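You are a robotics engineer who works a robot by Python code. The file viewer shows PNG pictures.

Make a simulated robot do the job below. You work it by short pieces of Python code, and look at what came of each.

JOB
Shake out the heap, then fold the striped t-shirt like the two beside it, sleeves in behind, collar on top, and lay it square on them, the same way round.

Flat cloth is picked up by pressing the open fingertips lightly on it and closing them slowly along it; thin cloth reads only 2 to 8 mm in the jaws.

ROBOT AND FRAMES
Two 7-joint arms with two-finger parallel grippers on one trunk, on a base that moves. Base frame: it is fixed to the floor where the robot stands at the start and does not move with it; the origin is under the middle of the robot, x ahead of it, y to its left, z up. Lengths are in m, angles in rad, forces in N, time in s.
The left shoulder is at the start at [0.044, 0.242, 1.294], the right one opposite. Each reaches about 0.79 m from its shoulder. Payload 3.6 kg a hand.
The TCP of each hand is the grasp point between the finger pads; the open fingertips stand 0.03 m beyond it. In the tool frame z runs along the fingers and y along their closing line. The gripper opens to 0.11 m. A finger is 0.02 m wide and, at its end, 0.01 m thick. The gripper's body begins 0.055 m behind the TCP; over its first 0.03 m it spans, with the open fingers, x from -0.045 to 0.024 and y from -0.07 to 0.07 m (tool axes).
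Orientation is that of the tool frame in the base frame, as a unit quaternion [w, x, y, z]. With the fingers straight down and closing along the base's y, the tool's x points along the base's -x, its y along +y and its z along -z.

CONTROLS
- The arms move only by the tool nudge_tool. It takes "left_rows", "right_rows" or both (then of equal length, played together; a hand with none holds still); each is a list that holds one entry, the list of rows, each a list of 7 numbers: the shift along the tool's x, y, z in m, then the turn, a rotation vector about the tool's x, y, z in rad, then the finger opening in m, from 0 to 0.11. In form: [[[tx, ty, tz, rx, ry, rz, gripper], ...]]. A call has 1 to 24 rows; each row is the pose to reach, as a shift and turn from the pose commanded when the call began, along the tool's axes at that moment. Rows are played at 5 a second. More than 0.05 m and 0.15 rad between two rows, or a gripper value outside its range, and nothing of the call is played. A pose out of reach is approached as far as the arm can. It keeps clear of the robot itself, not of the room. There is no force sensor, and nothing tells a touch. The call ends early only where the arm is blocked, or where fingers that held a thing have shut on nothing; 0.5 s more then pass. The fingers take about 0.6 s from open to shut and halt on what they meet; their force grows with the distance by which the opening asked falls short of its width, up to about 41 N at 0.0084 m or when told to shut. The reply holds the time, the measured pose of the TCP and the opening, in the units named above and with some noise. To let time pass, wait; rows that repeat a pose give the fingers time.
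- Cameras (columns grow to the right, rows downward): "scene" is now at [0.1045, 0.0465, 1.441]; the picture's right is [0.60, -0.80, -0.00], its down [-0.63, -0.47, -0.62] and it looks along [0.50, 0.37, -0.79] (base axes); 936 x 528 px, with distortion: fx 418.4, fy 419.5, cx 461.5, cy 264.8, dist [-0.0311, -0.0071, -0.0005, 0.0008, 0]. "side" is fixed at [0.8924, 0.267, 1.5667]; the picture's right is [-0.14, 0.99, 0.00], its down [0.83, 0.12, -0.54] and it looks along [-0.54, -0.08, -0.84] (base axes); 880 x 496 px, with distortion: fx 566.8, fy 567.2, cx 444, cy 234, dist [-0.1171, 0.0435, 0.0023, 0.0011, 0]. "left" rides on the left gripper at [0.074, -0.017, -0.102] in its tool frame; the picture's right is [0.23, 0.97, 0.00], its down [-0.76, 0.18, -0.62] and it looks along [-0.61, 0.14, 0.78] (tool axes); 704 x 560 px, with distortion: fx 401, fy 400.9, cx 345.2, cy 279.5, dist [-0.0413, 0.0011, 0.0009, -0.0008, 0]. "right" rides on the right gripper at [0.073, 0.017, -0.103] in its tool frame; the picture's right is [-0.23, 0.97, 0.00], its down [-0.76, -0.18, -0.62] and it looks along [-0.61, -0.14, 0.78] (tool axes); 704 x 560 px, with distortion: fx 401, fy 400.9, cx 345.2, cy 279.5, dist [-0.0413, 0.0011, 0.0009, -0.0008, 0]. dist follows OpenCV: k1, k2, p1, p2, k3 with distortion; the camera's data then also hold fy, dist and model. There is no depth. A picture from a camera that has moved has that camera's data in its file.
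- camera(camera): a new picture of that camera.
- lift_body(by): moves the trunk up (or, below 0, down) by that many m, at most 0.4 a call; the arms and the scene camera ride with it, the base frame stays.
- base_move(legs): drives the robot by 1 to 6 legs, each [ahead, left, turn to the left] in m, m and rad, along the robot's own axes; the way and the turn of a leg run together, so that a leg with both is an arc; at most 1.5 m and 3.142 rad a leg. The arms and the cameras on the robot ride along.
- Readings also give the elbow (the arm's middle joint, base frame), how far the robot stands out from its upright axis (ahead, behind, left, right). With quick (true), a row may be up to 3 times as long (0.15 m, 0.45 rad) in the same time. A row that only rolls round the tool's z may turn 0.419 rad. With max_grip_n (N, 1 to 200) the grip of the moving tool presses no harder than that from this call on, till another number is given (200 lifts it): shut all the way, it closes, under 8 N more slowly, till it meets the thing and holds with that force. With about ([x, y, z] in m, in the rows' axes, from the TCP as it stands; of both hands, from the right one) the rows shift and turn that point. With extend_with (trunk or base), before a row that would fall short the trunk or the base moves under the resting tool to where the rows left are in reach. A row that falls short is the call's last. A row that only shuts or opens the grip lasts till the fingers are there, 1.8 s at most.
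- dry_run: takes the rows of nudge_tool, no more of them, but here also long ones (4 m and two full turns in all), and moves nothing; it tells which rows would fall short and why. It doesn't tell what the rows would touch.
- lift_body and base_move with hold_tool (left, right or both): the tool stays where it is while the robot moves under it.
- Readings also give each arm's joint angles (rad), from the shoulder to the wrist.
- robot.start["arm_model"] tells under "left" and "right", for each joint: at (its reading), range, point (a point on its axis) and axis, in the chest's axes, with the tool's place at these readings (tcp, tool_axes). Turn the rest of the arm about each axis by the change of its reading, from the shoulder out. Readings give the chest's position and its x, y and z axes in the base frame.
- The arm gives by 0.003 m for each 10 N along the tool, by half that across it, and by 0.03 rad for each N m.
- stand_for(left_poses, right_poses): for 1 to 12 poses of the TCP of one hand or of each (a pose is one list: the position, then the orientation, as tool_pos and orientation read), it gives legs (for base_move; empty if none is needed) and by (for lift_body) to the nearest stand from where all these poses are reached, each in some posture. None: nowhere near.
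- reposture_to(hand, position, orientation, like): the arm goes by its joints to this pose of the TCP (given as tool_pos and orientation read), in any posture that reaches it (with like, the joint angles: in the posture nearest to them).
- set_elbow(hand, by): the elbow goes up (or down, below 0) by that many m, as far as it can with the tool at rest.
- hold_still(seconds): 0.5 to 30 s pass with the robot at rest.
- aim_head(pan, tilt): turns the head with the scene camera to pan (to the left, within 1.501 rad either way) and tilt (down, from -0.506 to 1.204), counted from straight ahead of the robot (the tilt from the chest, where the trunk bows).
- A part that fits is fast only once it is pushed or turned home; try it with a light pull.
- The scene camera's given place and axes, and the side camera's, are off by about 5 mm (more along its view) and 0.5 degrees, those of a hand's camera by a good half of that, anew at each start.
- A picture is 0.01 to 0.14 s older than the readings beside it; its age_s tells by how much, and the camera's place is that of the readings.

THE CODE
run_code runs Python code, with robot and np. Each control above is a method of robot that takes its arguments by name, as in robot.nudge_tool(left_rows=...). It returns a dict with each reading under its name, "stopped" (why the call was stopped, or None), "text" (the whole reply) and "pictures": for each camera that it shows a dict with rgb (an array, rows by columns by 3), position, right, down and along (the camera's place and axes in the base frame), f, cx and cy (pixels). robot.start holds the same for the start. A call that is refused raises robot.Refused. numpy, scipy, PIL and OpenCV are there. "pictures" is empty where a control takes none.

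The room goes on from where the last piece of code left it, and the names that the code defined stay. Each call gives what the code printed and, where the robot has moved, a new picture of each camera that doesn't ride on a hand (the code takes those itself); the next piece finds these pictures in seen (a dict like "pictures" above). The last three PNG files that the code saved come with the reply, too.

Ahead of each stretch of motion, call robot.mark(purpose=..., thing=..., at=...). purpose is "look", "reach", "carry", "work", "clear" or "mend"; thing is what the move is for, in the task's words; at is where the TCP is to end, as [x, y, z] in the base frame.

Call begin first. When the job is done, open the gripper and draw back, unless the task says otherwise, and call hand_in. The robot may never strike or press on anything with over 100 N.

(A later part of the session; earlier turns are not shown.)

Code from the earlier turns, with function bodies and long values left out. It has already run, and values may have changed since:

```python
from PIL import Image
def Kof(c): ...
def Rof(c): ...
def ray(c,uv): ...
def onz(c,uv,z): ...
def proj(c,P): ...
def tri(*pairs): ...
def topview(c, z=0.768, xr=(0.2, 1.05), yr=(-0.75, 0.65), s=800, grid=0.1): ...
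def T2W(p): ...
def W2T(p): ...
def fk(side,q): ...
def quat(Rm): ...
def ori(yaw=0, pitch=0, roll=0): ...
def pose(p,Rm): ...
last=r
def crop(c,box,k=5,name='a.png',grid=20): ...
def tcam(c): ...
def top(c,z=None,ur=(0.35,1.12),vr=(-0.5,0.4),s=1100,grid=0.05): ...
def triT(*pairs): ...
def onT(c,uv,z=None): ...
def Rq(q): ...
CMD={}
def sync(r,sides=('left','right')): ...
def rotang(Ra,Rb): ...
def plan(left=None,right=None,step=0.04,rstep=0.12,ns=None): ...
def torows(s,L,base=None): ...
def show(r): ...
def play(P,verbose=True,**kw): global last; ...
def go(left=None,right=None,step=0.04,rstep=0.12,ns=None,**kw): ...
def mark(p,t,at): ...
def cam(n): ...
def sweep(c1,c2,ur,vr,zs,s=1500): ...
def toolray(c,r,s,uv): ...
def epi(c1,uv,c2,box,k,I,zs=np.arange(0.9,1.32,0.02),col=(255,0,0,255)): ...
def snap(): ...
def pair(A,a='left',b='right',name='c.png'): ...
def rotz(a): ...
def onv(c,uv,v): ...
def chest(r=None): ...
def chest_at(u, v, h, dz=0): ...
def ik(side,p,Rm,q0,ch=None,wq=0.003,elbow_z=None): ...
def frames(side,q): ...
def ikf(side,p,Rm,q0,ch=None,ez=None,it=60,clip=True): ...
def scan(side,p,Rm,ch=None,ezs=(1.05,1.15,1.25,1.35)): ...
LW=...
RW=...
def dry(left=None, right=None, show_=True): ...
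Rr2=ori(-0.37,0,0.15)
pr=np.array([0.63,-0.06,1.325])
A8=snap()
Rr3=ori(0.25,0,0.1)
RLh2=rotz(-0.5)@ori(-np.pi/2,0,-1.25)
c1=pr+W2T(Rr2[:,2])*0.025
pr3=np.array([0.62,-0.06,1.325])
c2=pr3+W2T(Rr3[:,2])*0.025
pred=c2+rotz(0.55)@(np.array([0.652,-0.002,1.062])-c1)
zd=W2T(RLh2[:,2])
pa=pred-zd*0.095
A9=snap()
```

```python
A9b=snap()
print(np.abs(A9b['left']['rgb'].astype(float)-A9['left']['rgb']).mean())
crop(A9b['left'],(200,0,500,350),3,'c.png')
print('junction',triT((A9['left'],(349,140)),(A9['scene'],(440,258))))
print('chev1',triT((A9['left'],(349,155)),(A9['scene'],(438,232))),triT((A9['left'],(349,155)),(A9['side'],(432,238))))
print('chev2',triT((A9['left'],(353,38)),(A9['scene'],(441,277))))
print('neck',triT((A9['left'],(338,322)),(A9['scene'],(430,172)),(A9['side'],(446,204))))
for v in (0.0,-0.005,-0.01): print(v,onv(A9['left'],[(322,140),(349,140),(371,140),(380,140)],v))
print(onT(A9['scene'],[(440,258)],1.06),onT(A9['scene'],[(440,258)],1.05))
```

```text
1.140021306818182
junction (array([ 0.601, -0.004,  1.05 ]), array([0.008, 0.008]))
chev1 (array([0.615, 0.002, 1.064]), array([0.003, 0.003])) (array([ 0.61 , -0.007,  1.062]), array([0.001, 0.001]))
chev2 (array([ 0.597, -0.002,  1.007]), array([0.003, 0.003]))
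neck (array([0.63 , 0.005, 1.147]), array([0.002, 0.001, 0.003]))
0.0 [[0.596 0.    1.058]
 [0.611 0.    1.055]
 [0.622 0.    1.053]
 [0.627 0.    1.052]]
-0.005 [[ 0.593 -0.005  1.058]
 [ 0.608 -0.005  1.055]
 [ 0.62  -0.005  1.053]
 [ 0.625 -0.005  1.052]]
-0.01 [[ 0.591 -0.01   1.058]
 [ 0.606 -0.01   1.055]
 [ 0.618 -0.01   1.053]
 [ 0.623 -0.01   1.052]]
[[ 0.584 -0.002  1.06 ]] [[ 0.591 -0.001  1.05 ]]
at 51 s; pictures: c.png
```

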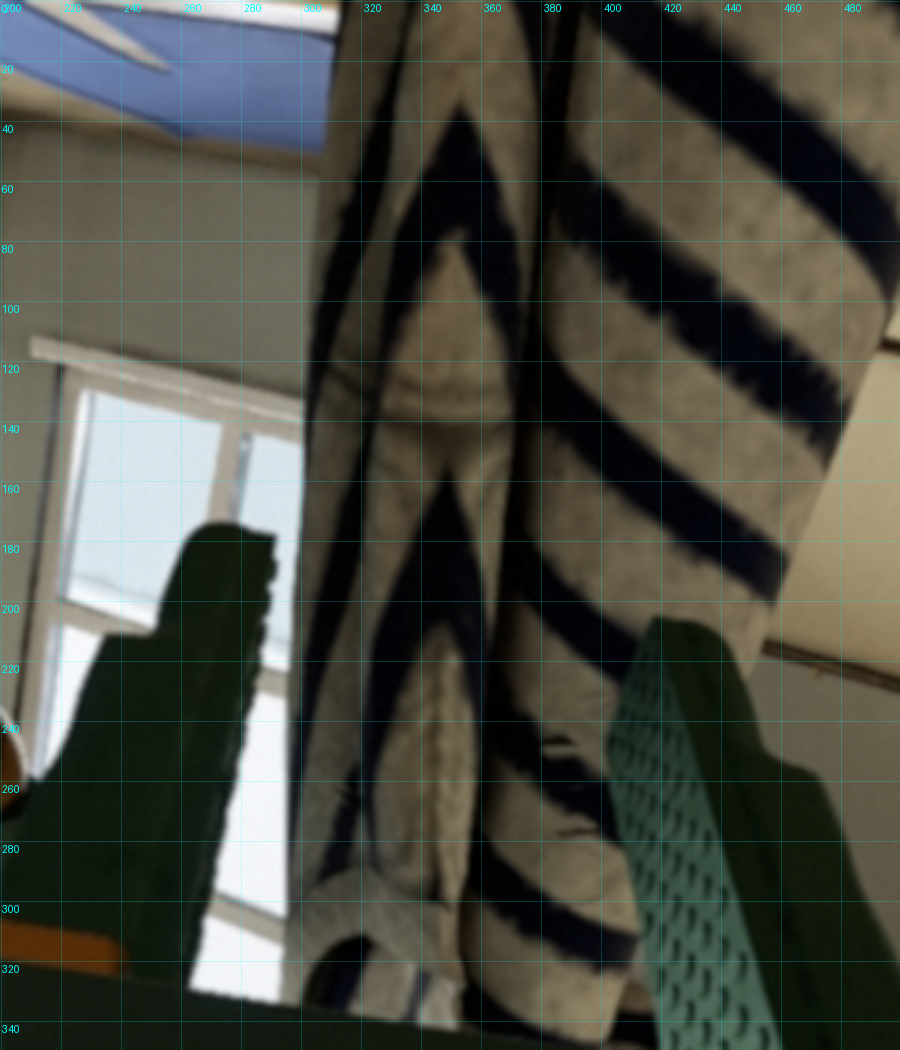

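```python
pj=np.array([0.607,-0.004,1.058]);pg=pj-0.009*zd
mark("reach","the t-shirt's shoulder on the left",pg)
go(left=[(pg-0.04*zd,RLh2,0.037),(pg,RLh2,0.037)],ns=[2,3])
A10=snap()
crop(A10['scene'],(380,100,580,360),4,'a.png');crop(A10['left'],(200,50,500,350),3,'c.png')
```

```text
["left joints allow a turn about the tool's z of: [2.967, -4.189]"]
left T [0.611 0.003 1.062] cmd [0.611 0.003 1.061] rot err 0.005 gap 0.0374 elbow [0.461 0.328 1.108] q [0.888, 0.442, -0.908, 1.4, 2.615, -1.707, -0.881]
right T [ 0.619 -0.06   1.325] cmd [ 0.62  -0.06   1.325] rot err 0.006 gap 0.0024 elbow [ 0.471 -0.326  1.485] q [2.335, 0.279, -1.826, 1.47, -1.443, 1.845, -2.864]
t 52.6 stopped None chest [ 0.213 -0.024  1.295]
at 54 s; pictures: scene, side, a.png, c.png
```

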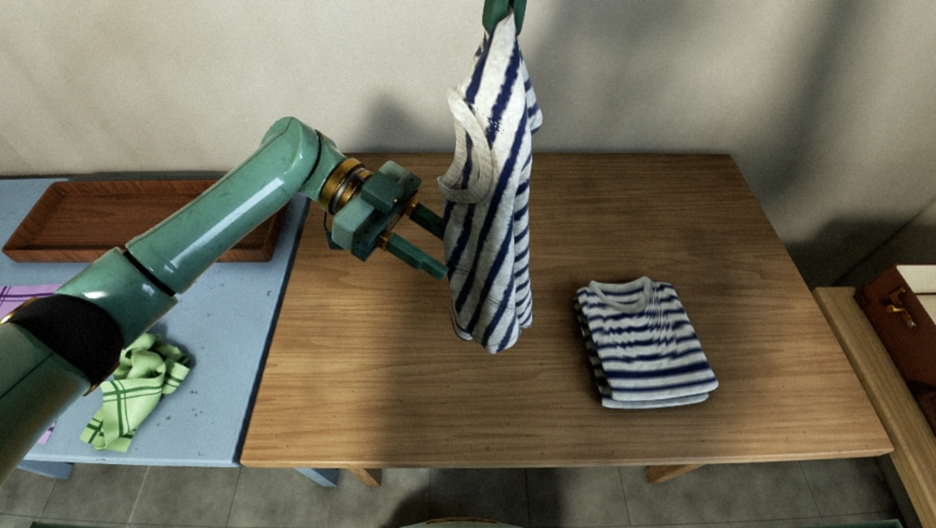

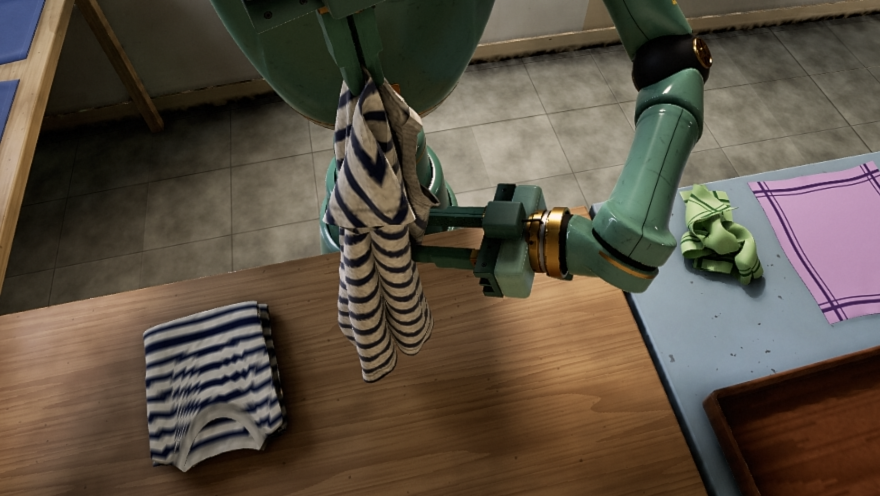

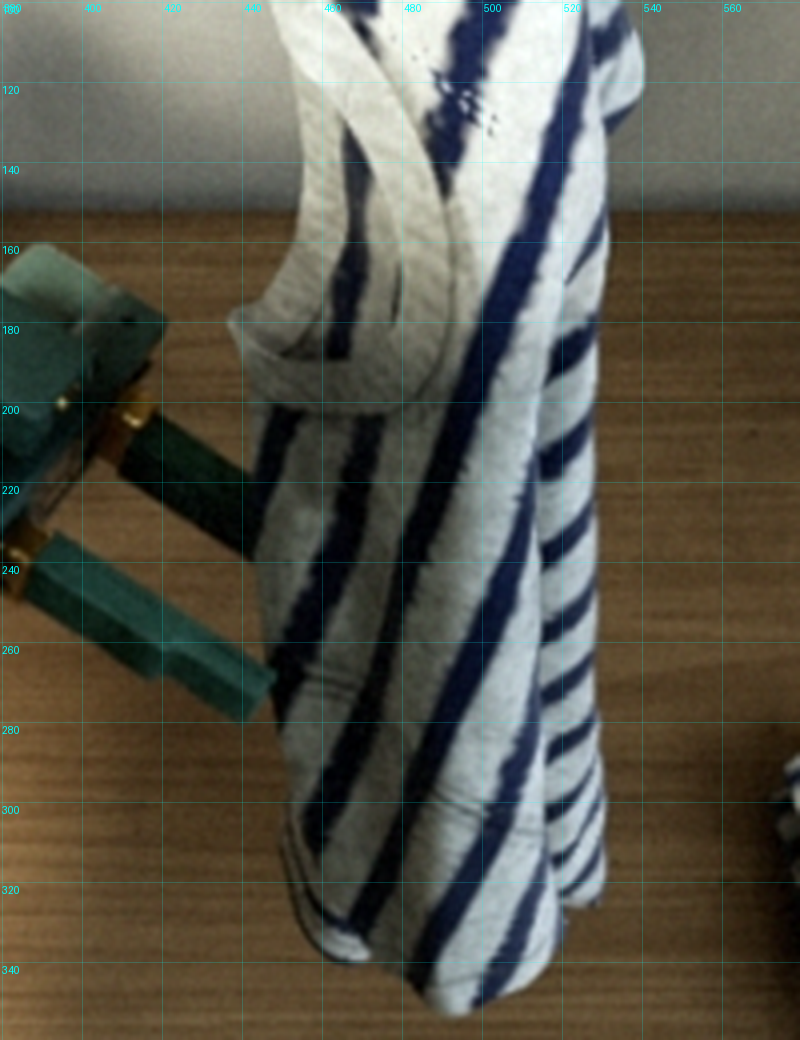

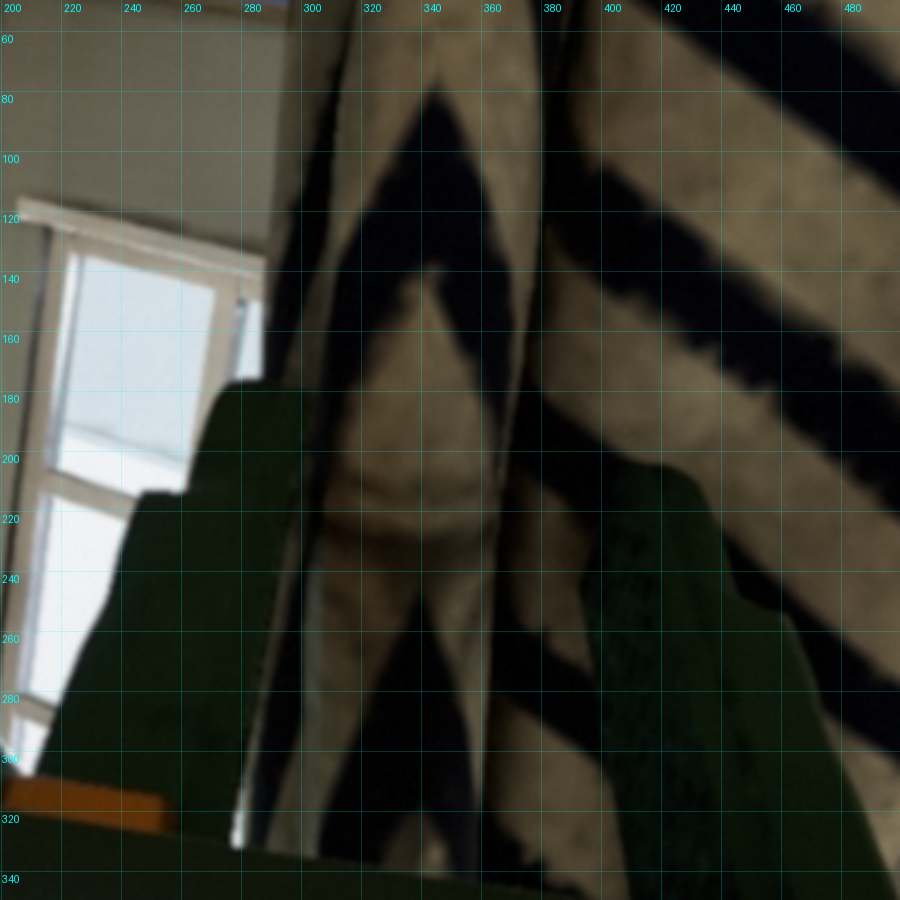

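```python
def intool(s,pT,r=None):
    r=r or last
    return Rq(r[s+'_orientation']).T@(T2W(pT)-np.array(r[s+'_tool_pos']))
for a,b in(((340,245),(443,237)),((344,78),(448,283)),((338,230),(445,262))):
    p,e=triT((A10['left'],a),(A10['scene'],b));print(p,e,intool('left',p))
o,d=toolray(A10['left'],last,'left',[(338,230),(305,230),(365,230),(340,245)])
for z in (0.01,0.02,0.03): print(o+d*((z-o[2])/d[:,2])[:,None])
# scale check: chevron spacing in both pictures
for A,pa_,pb_ in ((A9,(349,155),(353,38)),(A10,(340,245),(344,78))):
    d=W2T(ray(A['left'],[pa_,pb_]));o=W2T(A['left']['position']);h=np.r_[zd[:2],0]/np.linalg.norm(zd[:2])
    for dist in (0.12,0.13,0.14,0.15,0.16,0.2,0.21):
        P=o+d*(dist/(d@h))[:,None];print(dist,P[0],'%.4f'%np.linalg.norm(P[0]-P[1]),intool('left',P[0]))
```

```text
[ 0.608 -0.004  1.06 ] [0.005 0.005] [-0.001  0.001  0.008]
[ 0.589 -0.01   1.004] [0.002 0.002] [ 0.048 -0.013  0.039]
[ 0.595 -0.008  1.05 ] [0.007 0.007] [ 0.006 -0.009  0.021]
[[ 0.007 -0.004  0.01 ]
 [ 0.005 -0.015  0.01 ]
 [ 0.009  0.004  0.01 ]
 [ 0.001 -0.002  0.01 ]]
[[ 0.001 -0.003  0.02 ]
 [-0.002 -0.015  0.02 ]
 [ 0.003  0.006  0.02 ]
 [-0.005 -0.001  0.02 ]]
[[-0.005 -0.002  0.03 ]
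 [-0.008 -0.014  0.03 ]
 [-0.003  0.008  0.03 ]
 [-0.012  0.     0.03 ]]
0.12 [0.648 0.084 1.059] 0.0301 [ 0.03  -0.006 -0.083]
0.13 [0.644 0.074 1.059] 0.0326 [ 0.027 -0.005 -0.074]
0.14 [0.64  0.065 1.059] 0.0351 [ 0.024 -0.004 -0.064]
0.15 [0.636 0.056 1.06 ] 0.0376 [ 0.02  -0.003 -0.055]
0.16 [0.632 0.047 1.06 ] 0.0401 [ 0.017 -0.002 -0.046]
0.2 [0.616 0.01  1.062] 0.0502 [ 0.003  0.001 -0.008]
0.21 [0.612 0.    1.062] 0.0527 [-0.001  0.002  0.001]
0.12 [0.608 0.006 1.055] 0.0472 [ 0.007 -0.004  0.001]
0.13 [ 0.605 -0.004  1.057] 0.0512 [ 0.002 -0.002  0.01 ]
0.14 [ 0.601 -0.013  1.06 ] 0.0551 [-0.004 -0.001  0.019]
0.15 [ 0.597 -0.023  1.063] 0.0590 [-0.01  -0.     0.027]
0.16 [ 0.593 -0.032  1.065] 0.0630 [-0.015  0.001  0.036]
0.2 [ 0.579 -0.069  1.076] 0.0787 [-0.038  0.006  0.071]
0.21 [ 0.575 -0.079  1.079] 0.0826 [-0.044  0.007  0.079]
at 54 s; pictures: none, as the robot has not moved
```

```python
go(left=[(pg+0.005*zd,RLh2,0.028),(None,None,0.0)])
A11=snap()
crop(A11['scene'],(380,100,580,360),4,'a.png');crop(A11['left'],(200,50,500,350),3,'c.png')
```

```text
["left joints allow a turn about the tool's z of: [2.967, -4.189]"]
left T [ 0.609 -0.001  1.061] cmd [ 0.609 -0.001  1.059] rot err 0.006 gap 0.0024 elbow [0.459 0.328 1.106] q [0.883, 0.436, -0.908, 1.408, 2.601, -1.695, -0.883]
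right T [ 0.619 -0.06   1.325] cmd [ 0.62  -0.06   1.325] rot err 0.006 gap 0.0024 elbow [ 0.471 -0.326  1.485] q [2.335, 0.279, -1.826, 1.47, -1.443, 1.845, -2.864]
t 59.8 stopped None chest [ 0.213 -0.024  1.295]
at 60 s; pictures: scene, side, a.png, c.png
```

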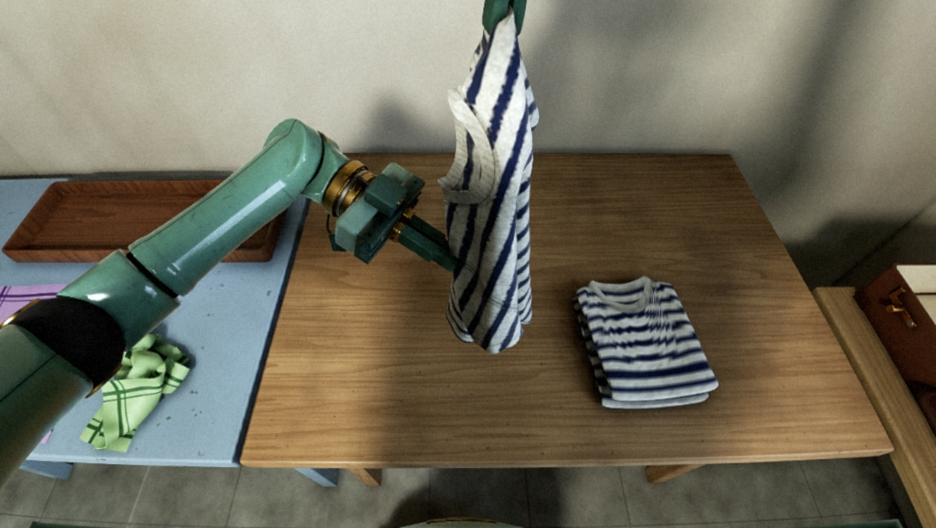

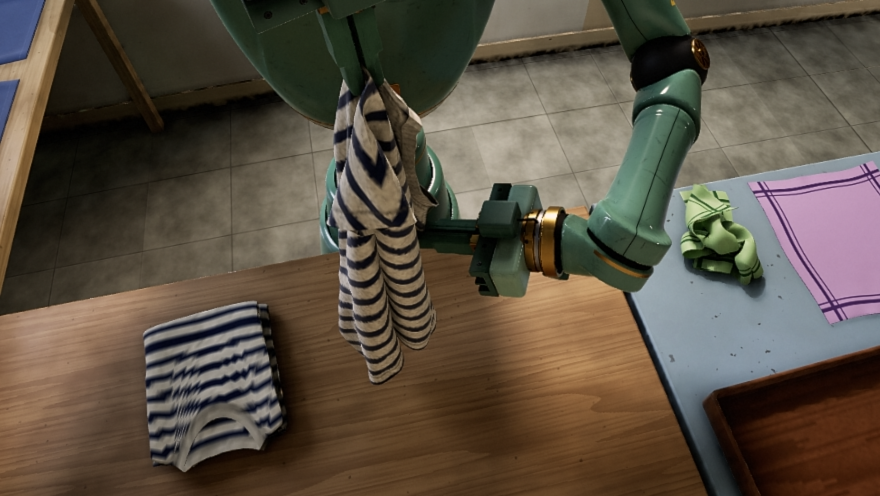

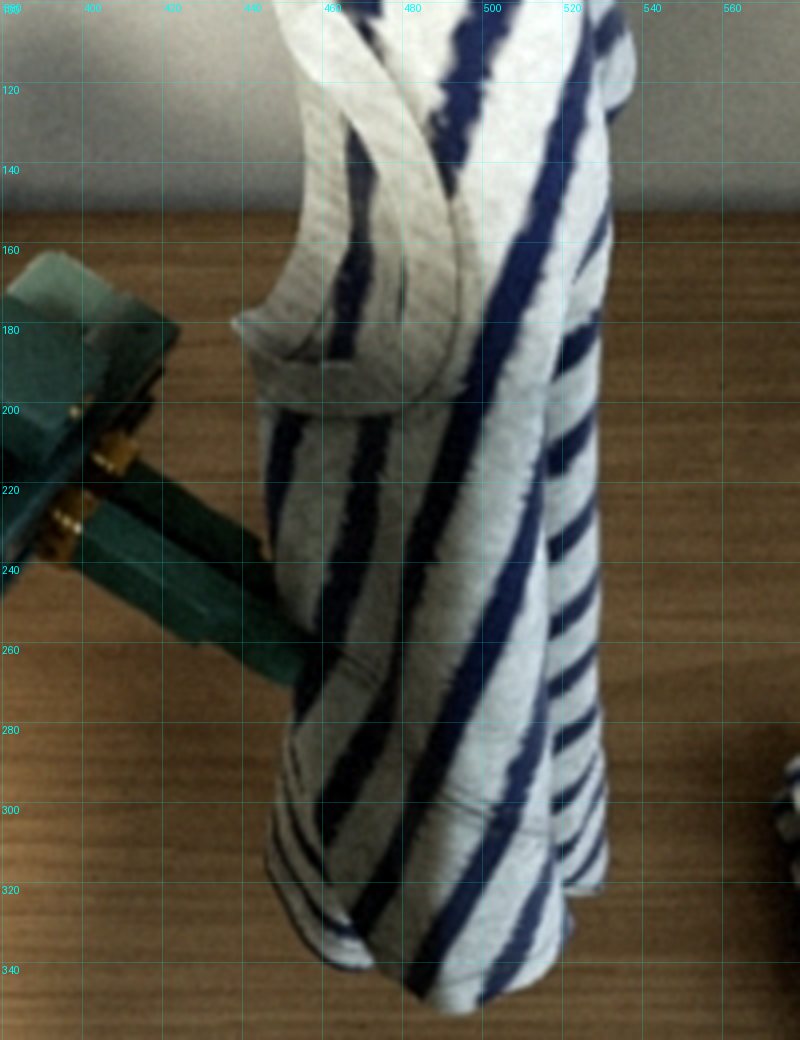

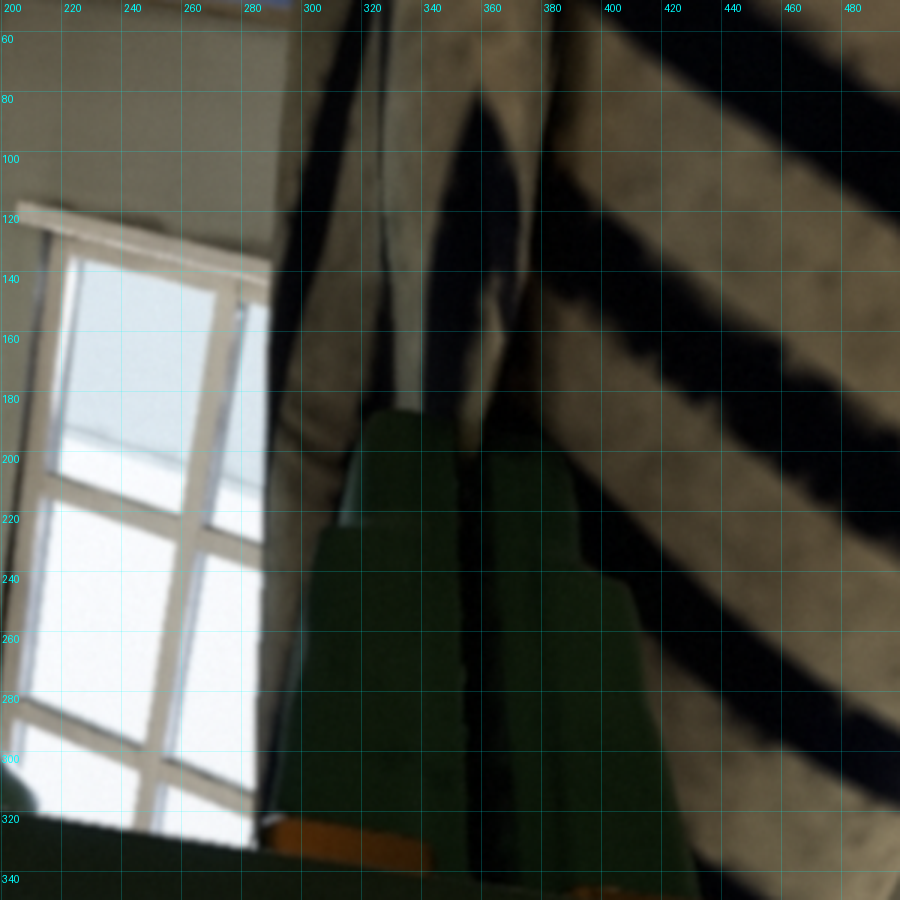

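```python
def tcp(pinch,Rm,d=0.025): return np.array(pinch,float)-d*W2T(Rm[:,2])
def wp(pinch,Rm,g=0.0,d=0.025): return (tcp(pinch,Rm,d),Rm,g)
def pinchpos(s,d=0.025): return CMD[s][0]+d*W2T(CMD[s][1][:,2])
print(pinchpos('left'),pinchpos('right'),np.linalg.norm(pinchpos('left')-pinchpos('right')))
OL=lambda pitch=0,roll=-0.15:ori(-np.pi/2,pitch,roll)
OR=lambda pitch=0,roll=0.15:ori(-np.pi/2,pitch,roll)
Lw=[wp((0.615,0.06,1.09),rotz(-0.3)@ori(-np.pi/2,0,-0.95)),wp((0.63,0.13,1.165),rotz(-0.1)@ori(-np.pi/2,0,-0.55)),wp((0.64,0.156,1.24),OL())]
Rw=[wp((0.625,-0.065,1.285),ori(-0.36,0,0.1)),wp((0.635,-0.08,1.265),ori(-0.97,0,0.12)),wp((0.64,-0.086,1.24),OR())]
P=plan(Lw,Rw,rstep=0.14)
print([round(float(np.linalg.norm(a[0]+0.025*W2T(a[1][:,2])-b[0]-0.025*W2T(b[1][:,2]))),3) for a,b in zip(P['left'],P['right'])])
r=dry(Lw,Rw)
if 'every row' in r['text']:
    mark("work","shake out the t-shirt: spread it by its shoulders",Lw[-1][0])
    play(P)
```

```text
[ 0.597 -0.021  1.051] [ 0.62  -0.058  1.3  ] 0.2523503290834539
[0.245, 0.239, 0.235, 0.232, 0.232, 0.226, 0.224, 0.224, 0.227, 0.233, 0.231, 0.231, 0.233, 0.236, 0.242]
every row is in reach
["left joints allow a turn about the tool's z of: [3.665, -3.316]", "right joints allow a turn about the tool's z of: [4.189, -1.92]"]
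left T [0.64  0.16  1.265] cmd [0.64  0.16  1.265] rot err 0.006 gap 0.0024 elbow [0.479 0.406 1.35 ] q [1.834, 0.742, -1.325, 1.717, 2.66, -2.236, 0.291]
right T [ 0.639 -0.09   1.265] cmd [ 0.64  -0.09   1.265] rot err 0.001 gap 0.0024 elbow [ 0.476 -0.358  1.465] q [2.281, 0.382, -1.943, 1.592, -1.384, 1.604, -0.998]
t 63.9 stopped None chest [ 0.213 -0.024  1.295]
at 64 s; pictures: scene, side
```

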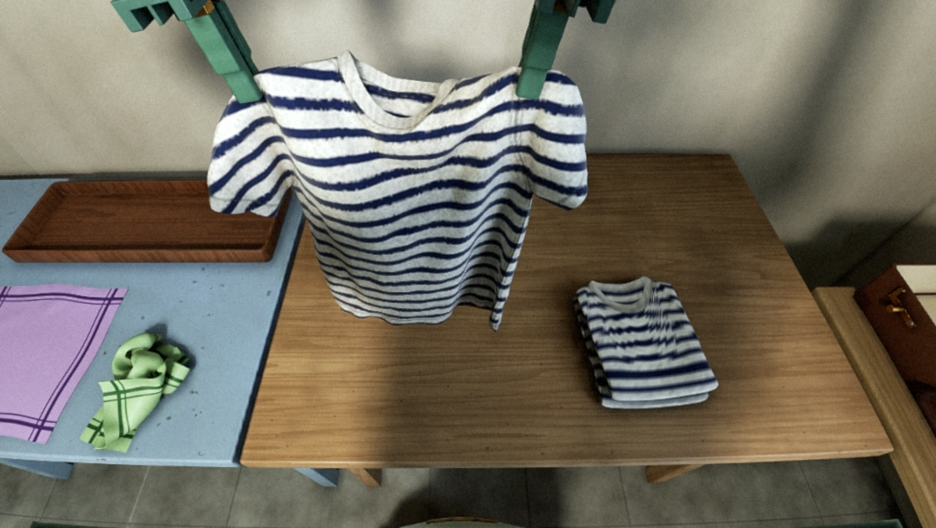

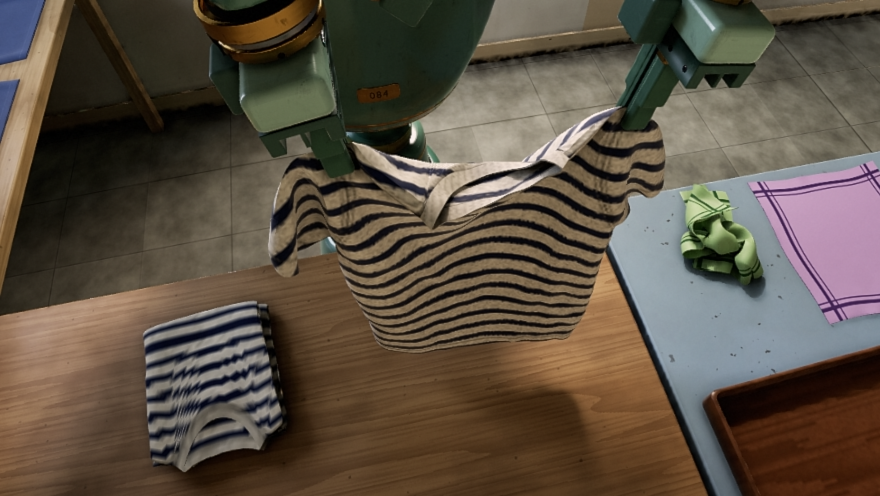

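```python
def both(u,z,vc=0.035,w=0.254,pitch=0.0,roll=0.15):
    return wp((u,vc+w/2,z),OL(pitch,-roll)),wp((u,vc-w/2,z),OR(pitch,roll))
seq=[both(0.64,1.25,w=0.252),both(0.68,1.31,pitch=0.25),both(0.68,1.31,pitch=0.25),both(0.63,1.215),both(0.63,1.215),both(0.68,1.31,pitch=0.25),both(0.68,1.31,pitch=0.25),both(0.63,1.215),both(0.63,1.215),both(0.65,1.23,pitch=0.1)]
Lw=[a for a,b in seq];Rw=[b for a,b in seq]
r=dry(Lw,Rw)
if 'every row' in r['text']:
    mark("work","shake out the t-shirt",Lw[-1][0])
    go(Lw,Rw,step=0.145,rstep=0.44,quick=True)
    A12=snap();pair(A12)
```

```text
every row is in reach
["left joints allow a turn about the tool's z of: [3.84, -3.491]", "right joints allow a turn about the tool's z of: [4.189, -2.094]"]
left T [0.646 0.165 1.255] cmd [0.648 0.166 1.255] rot err 0.001 gap 0.0024 elbow [0.474 0.415 1.336] q [1.789, 0.777, -1.279, 1.791, 2.519, -2.18, 0.269]
right T [ 0.648 -0.095  1.255] cmd [ 0.648 -0.096  1.255] rot err 0.004 gap 0.0024 elbow [ 0.474 -0.367  1.462] q [2.285, 0.414, -1.951, 1.662, -1.45, 1.511, -0.911]
t 67.5 stopped None chest [ 0.214 -0.023  1.294]
at 70 s; pictures: scene, side, c.png
```

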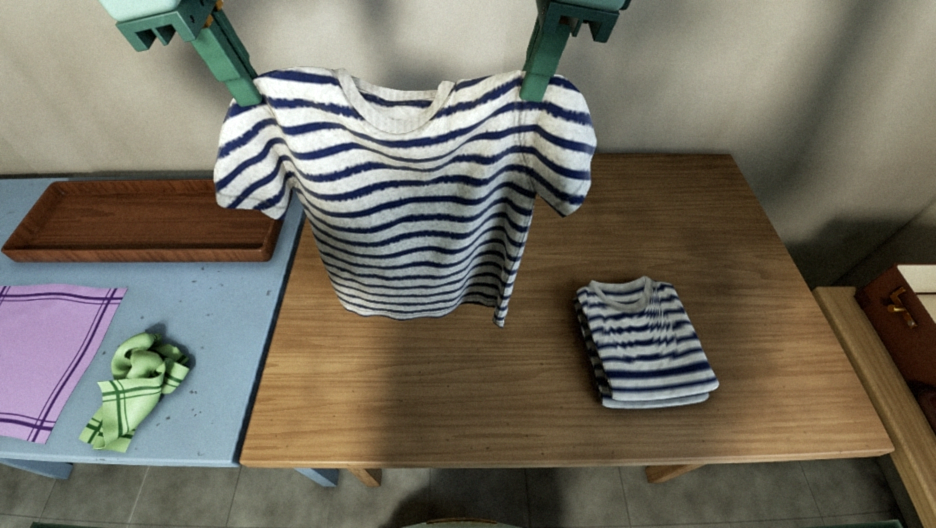

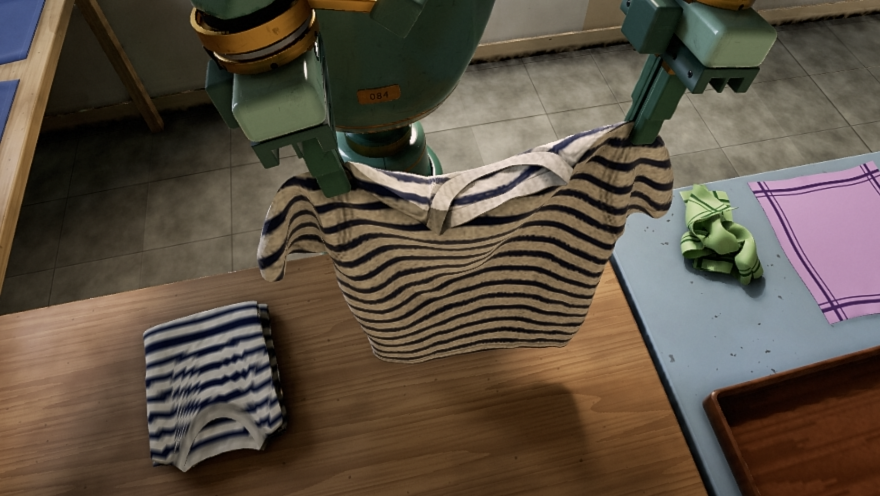

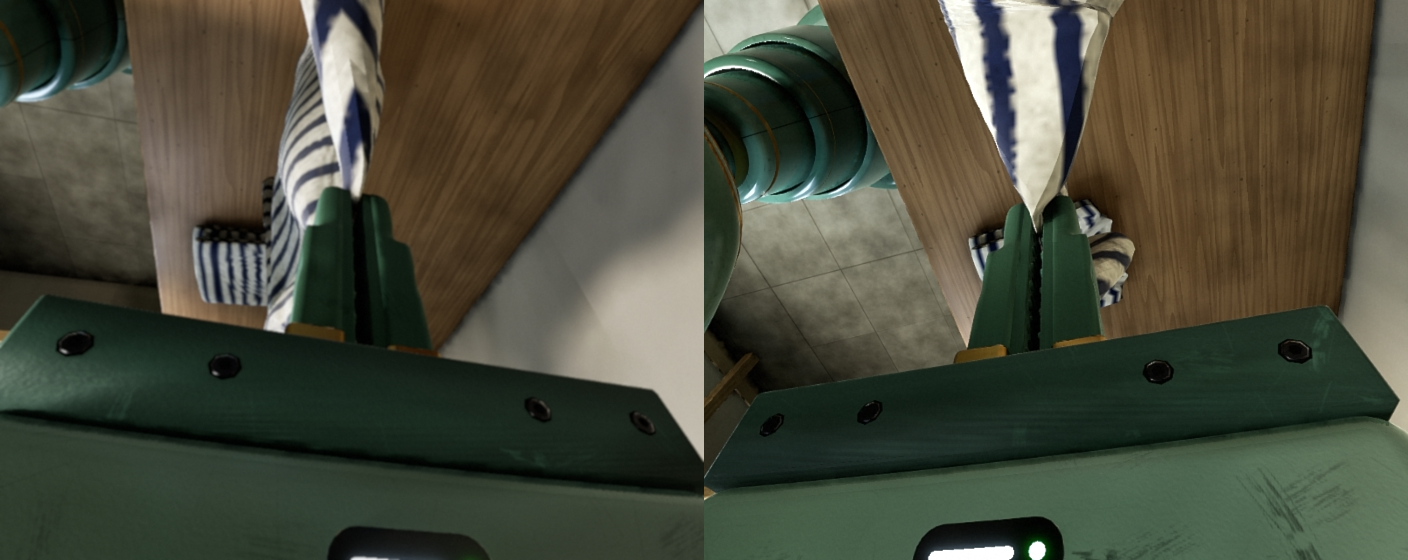

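```python
A12=snap()
crop(A12['scene'],(280,170,560,340),4,'a.png');crop(A12['side'],(330,260,620,380),4,'b.png')
print('left corner',triT((A12['scene'],(341,308)),(A12['side'],(566,345))))
for z in (0.84,0.86):
    print(z,onT(A12['scene'],[(341,308),(365,316),(410,319),(445,315),(465,303),(490,308),(502,325)],z))
    print(onT(A12['side'],[(566,345),(500,349),(415,362),(385,360),(374,352)],z))
```

```text
left corner (array([0.668, 0.178, 0.8  ]), array([0.005, 0.005]))
0.84 [[ 0.646  0.171  0.84 ]
 [ 0.631  0.129  0.84 ]
 [ 0.625  0.056  0.84 ]
 [ 0.632  0.     0.84 ]
 [ 0.654 -0.032  0.84 ]
 [ 0.645 -0.073  0.84 ]
 [ 0.614 -0.091  0.84 ]]
[[ 0.682  0.16   0.84 ]
 [ 0.667  0.071  0.84 ]
 [ 0.66  -0.046  0.84 ]
 [ 0.648 -0.084  0.84 ]
 [ 0.634 -0.097  0.84 ]]
0.86 [[ 0.634  0.164  0.86 ]
 [ 0.62   0.124  0.86 ]
 [ 0.614  0.054  0.86 ]
 [ 0.621 -0.001  0.86 ]
 [ 0.642 -0.032  0.86 ]
 [ 0.633 -0.071  0.86 ]
 [ 0.603 -0.088  0.86 ]]
[[ 0.689  0.154  0.86 ]
 [ 0.674  0.067  0.86 ]
 [ 0.667 -0.046  0.86 ]
 [ 0.656 -0.084  0.86 ]
 [ 0.642 -0.096  0.86 ]]
at 71 s; pictures: a.png, b.png
```

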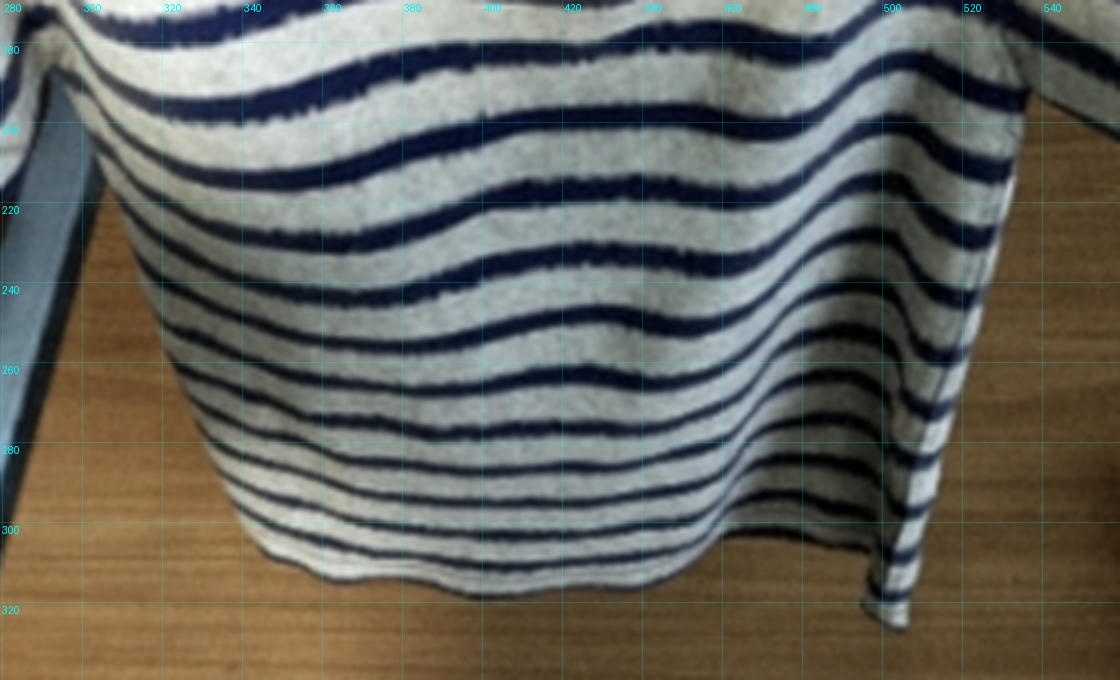

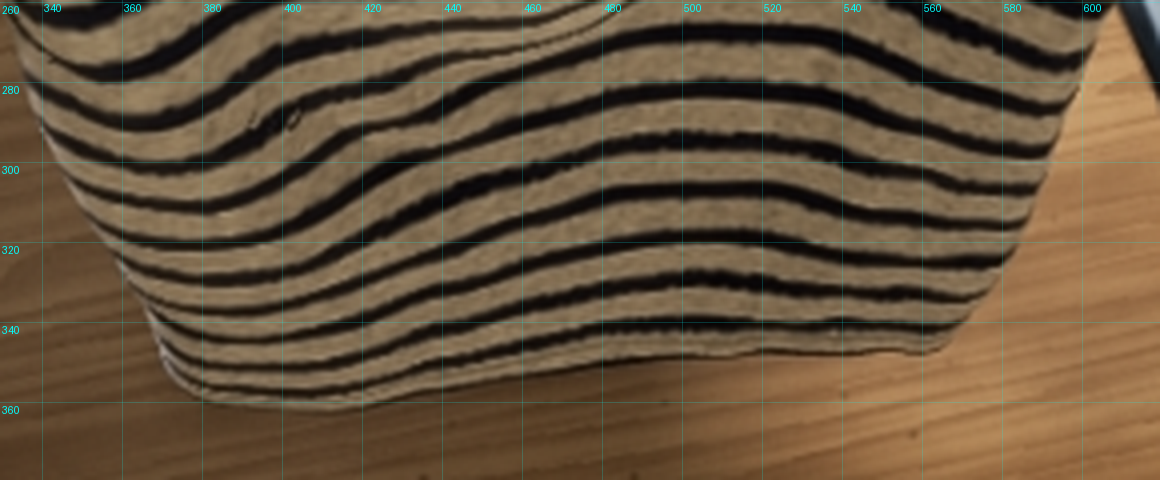

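```python
def drape(pe,re,uend=0.47):
    seq=[both(0.80,1.235,0.01,pitch=0.5),both(0.93,1.225,-0.01,pitch=0.85),both(0.925,1.185,-0.01,pitch=0.85),both(0.84,1.13,0.03,pitch=0.7),both(0.72,1.03,0.04,pitch=0.5,roll=re),both(0.58,0.90,0.035,pitch=0.35+pe/3,roll=re),both(0.50,0.825,0.035,pitch=pe,roll=re),both(uend,0.805,0.035,pitch=pe,roll=re)]
    return [a for a,b in seq],[b for a,b in seq]
for pe,re in((0.3,0.15),(0.2,0.15),(0.1,0.15),(0.0,0.15),(0.3,0.35),(0.15,0.35),(0.3,0.0)):
    print(pe,re);dry(*drape(pe,re))
scan('right',both(0.47,0.805,pitch=0.3)[1][0],OR(0.3),ezs=(1.05,1.1,1.15,1.2))
```

```text
0.3 0.15
right hand would fall short: row 7, 8 (row 7: joint 3, 5 at its end (1 is at the shoulder); short by 0.072 m and 0.087 rad; another posture of the arm reaches the last pose; with extend_with the robot looks for a place from which the rows are in reach)
0.2 0.15
every row is in reach
0.1 0.15
every row is in reach
0.0 0.15
every row is in reach
0.3 0.35
right hand would fall short: row 6, 7, 8 (row 6: joint 5 at its end (1 is at the shoulder); short by 0.051 m and 0.017 rad; another posture of the arm reaches the last pose; with extend_with the robot looks for a place from which the rows are in reach)
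0.15 0.35
right hand would fall short: row 6, 7, 8 (row 6: joint 5 at its end (1 is at the shoulder); short by 0.023 m and 0.017 rad; another posture of the arm reaches the last pose; with extend_with the robot looks for a place from which the rows are in reach)
0.3 0.0
every row is in reach
right [ 0.463 -0.096  0.829]
  ez 1.05 elbow [ 0.37 -0.41  1.05] [ 0.59  0.56 -1.54  2.05  0.72 -1.61 -2.67] [ 0.59  0.56 -1.54  2.05  2.9   1.61 -0.49]
  ez 1.1 elbow [ 0.44 -0.39  1.1 ] [ 0.94  0.51 -1.93  2.04  0.77 -1.49 -2.39] [ 0.94  0.51 -1.93  2.05  3.04  1.49 -0.12]
  ez 1.15 elbow [ 0.49 -0.36  1.15] [ 1.21  0.37 -2.24  2.05  0.77 -1.36 -2.14] [ 1.2   0.37 -2.24  2.05 -3.14  1.36  0.23]
  ez 1.2 elbow [ 0.53 -0.3   1.2 ] [ 1.41  0.17 -2.49  2.04  0.74 -1.21 -1.88] [ 1.41  0.17 -2.49  2.05 -3.07  1.21  0.6 ]
at 71 s; pictures: scene, side
```

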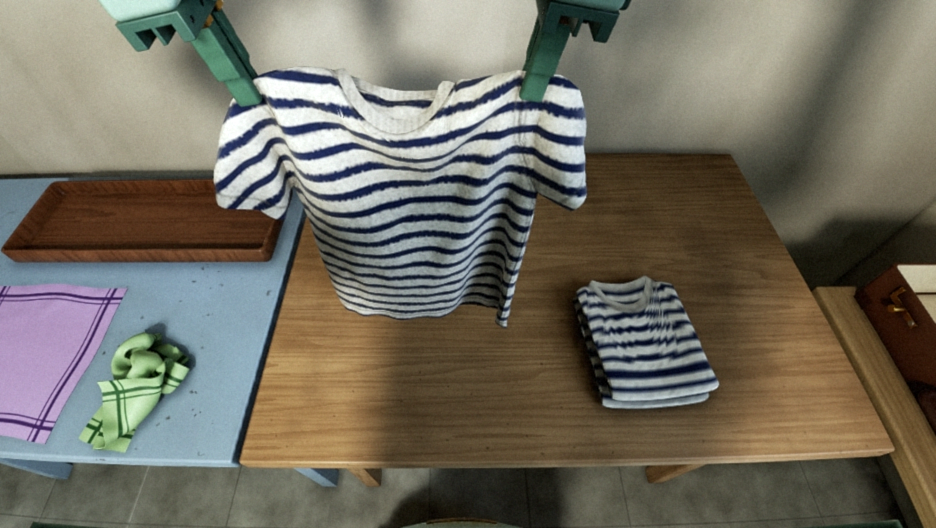

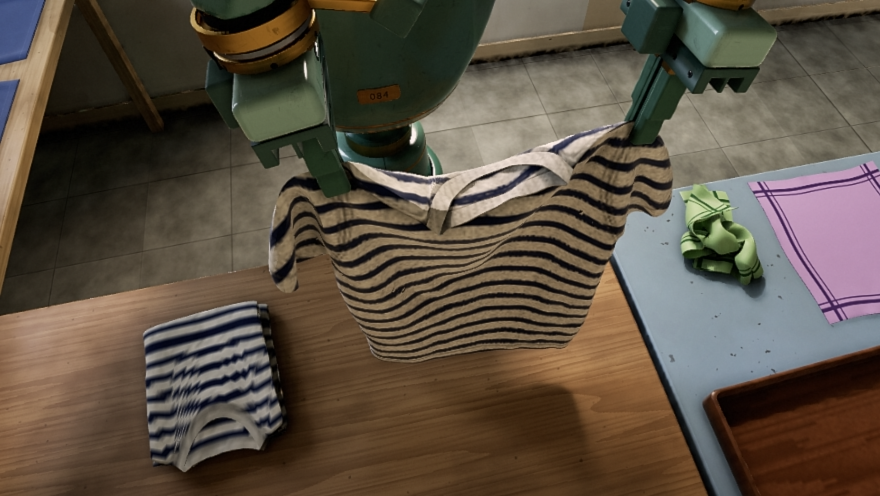

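```python
Lw,Rw=drape(0.2,0.08)
r=dry(Lw,Rw)
if 'every row' in r['text']:
    mark("work","lay the t-shirt flat, face down",Lw[-1][0])
    go(Lw[:5],Rw[:5],step=0.035,rstep=0.1,ns=[5,5,2,4,5])
    A13=snap();pair(A13)
```

```text
every row is in reach
["left joints allow a turn about the tool's z of: [2.967, -2.967]", "right joints allow a turn about the tool's z of: [3.665, -3.142]"]
left T [0.708 0.168 1.052] cmd [0.708 0.169 1.052] rot err 0.003 gap 0.0024 elbow [0.453 0.419 1.194] q [1.162, 0.791, -1.215, 1.927, 1.354, -1.653, 0.03]
right T [ 0.707 -0.089  1.052] cmd [ 0.708 -0.089  1.052] rot err 0.002 gap 0.0024 elbow [ 0.527 -0.333  1.369] q [1.939, 0.288, -2.197, 1.773, -2.25, 1.04, -0.138]
t 76.0 stopped None chest [ 0.213 -0.024  1.295]
at 78 s; pictures: scene, side, c.png
```

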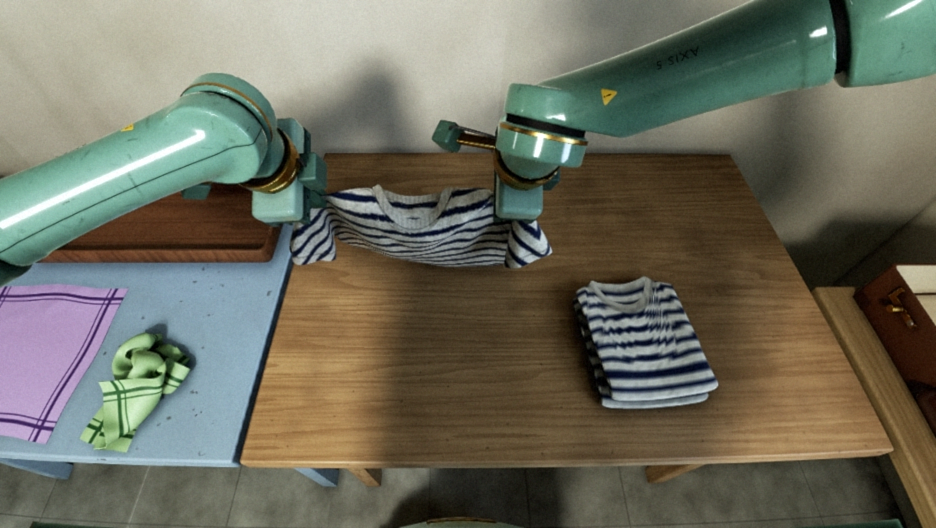

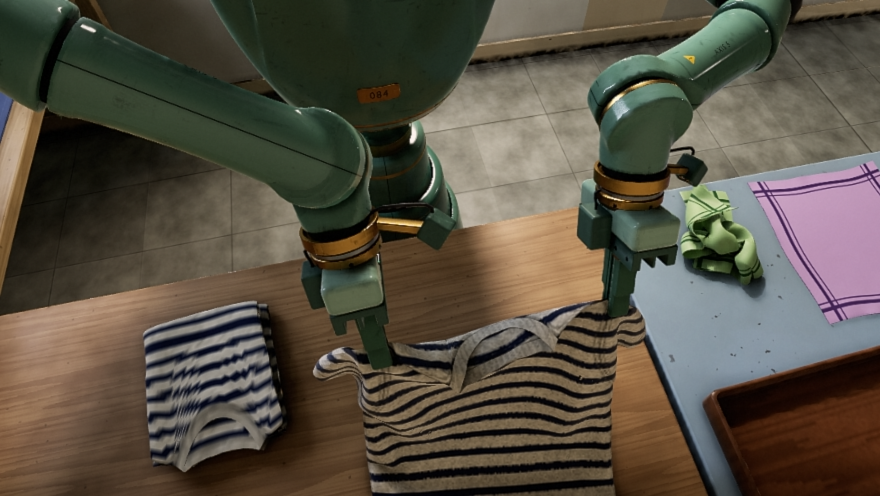

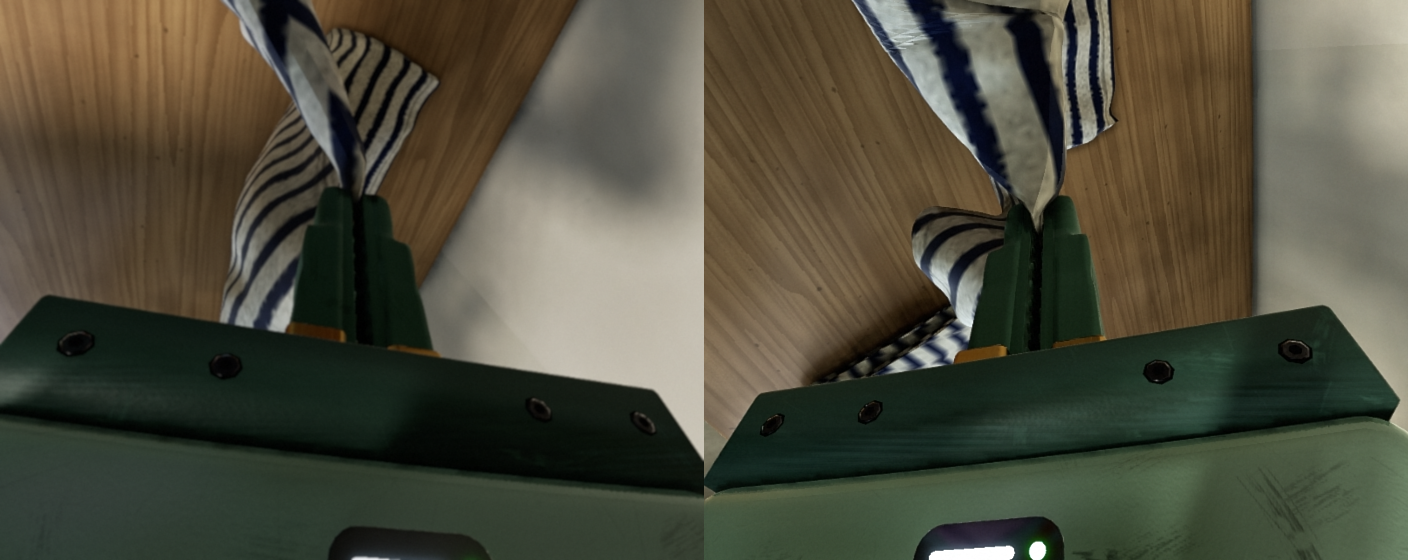

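```python
I=Image.new('RGB',(1500,1200))
for i,n in enumerate(('left','right','side','scene')):
    I.paste(top(A13[n],0.778,(0.62,1.02),(-0.2,0.3),1500,0.05),((i%2)*750,(i//2)*600))
I.save('a.png');crop(A13['right'],(280,60,460,240),5,'b.png')
```

```text
at 78 s; pictures: a.png, b.png
```

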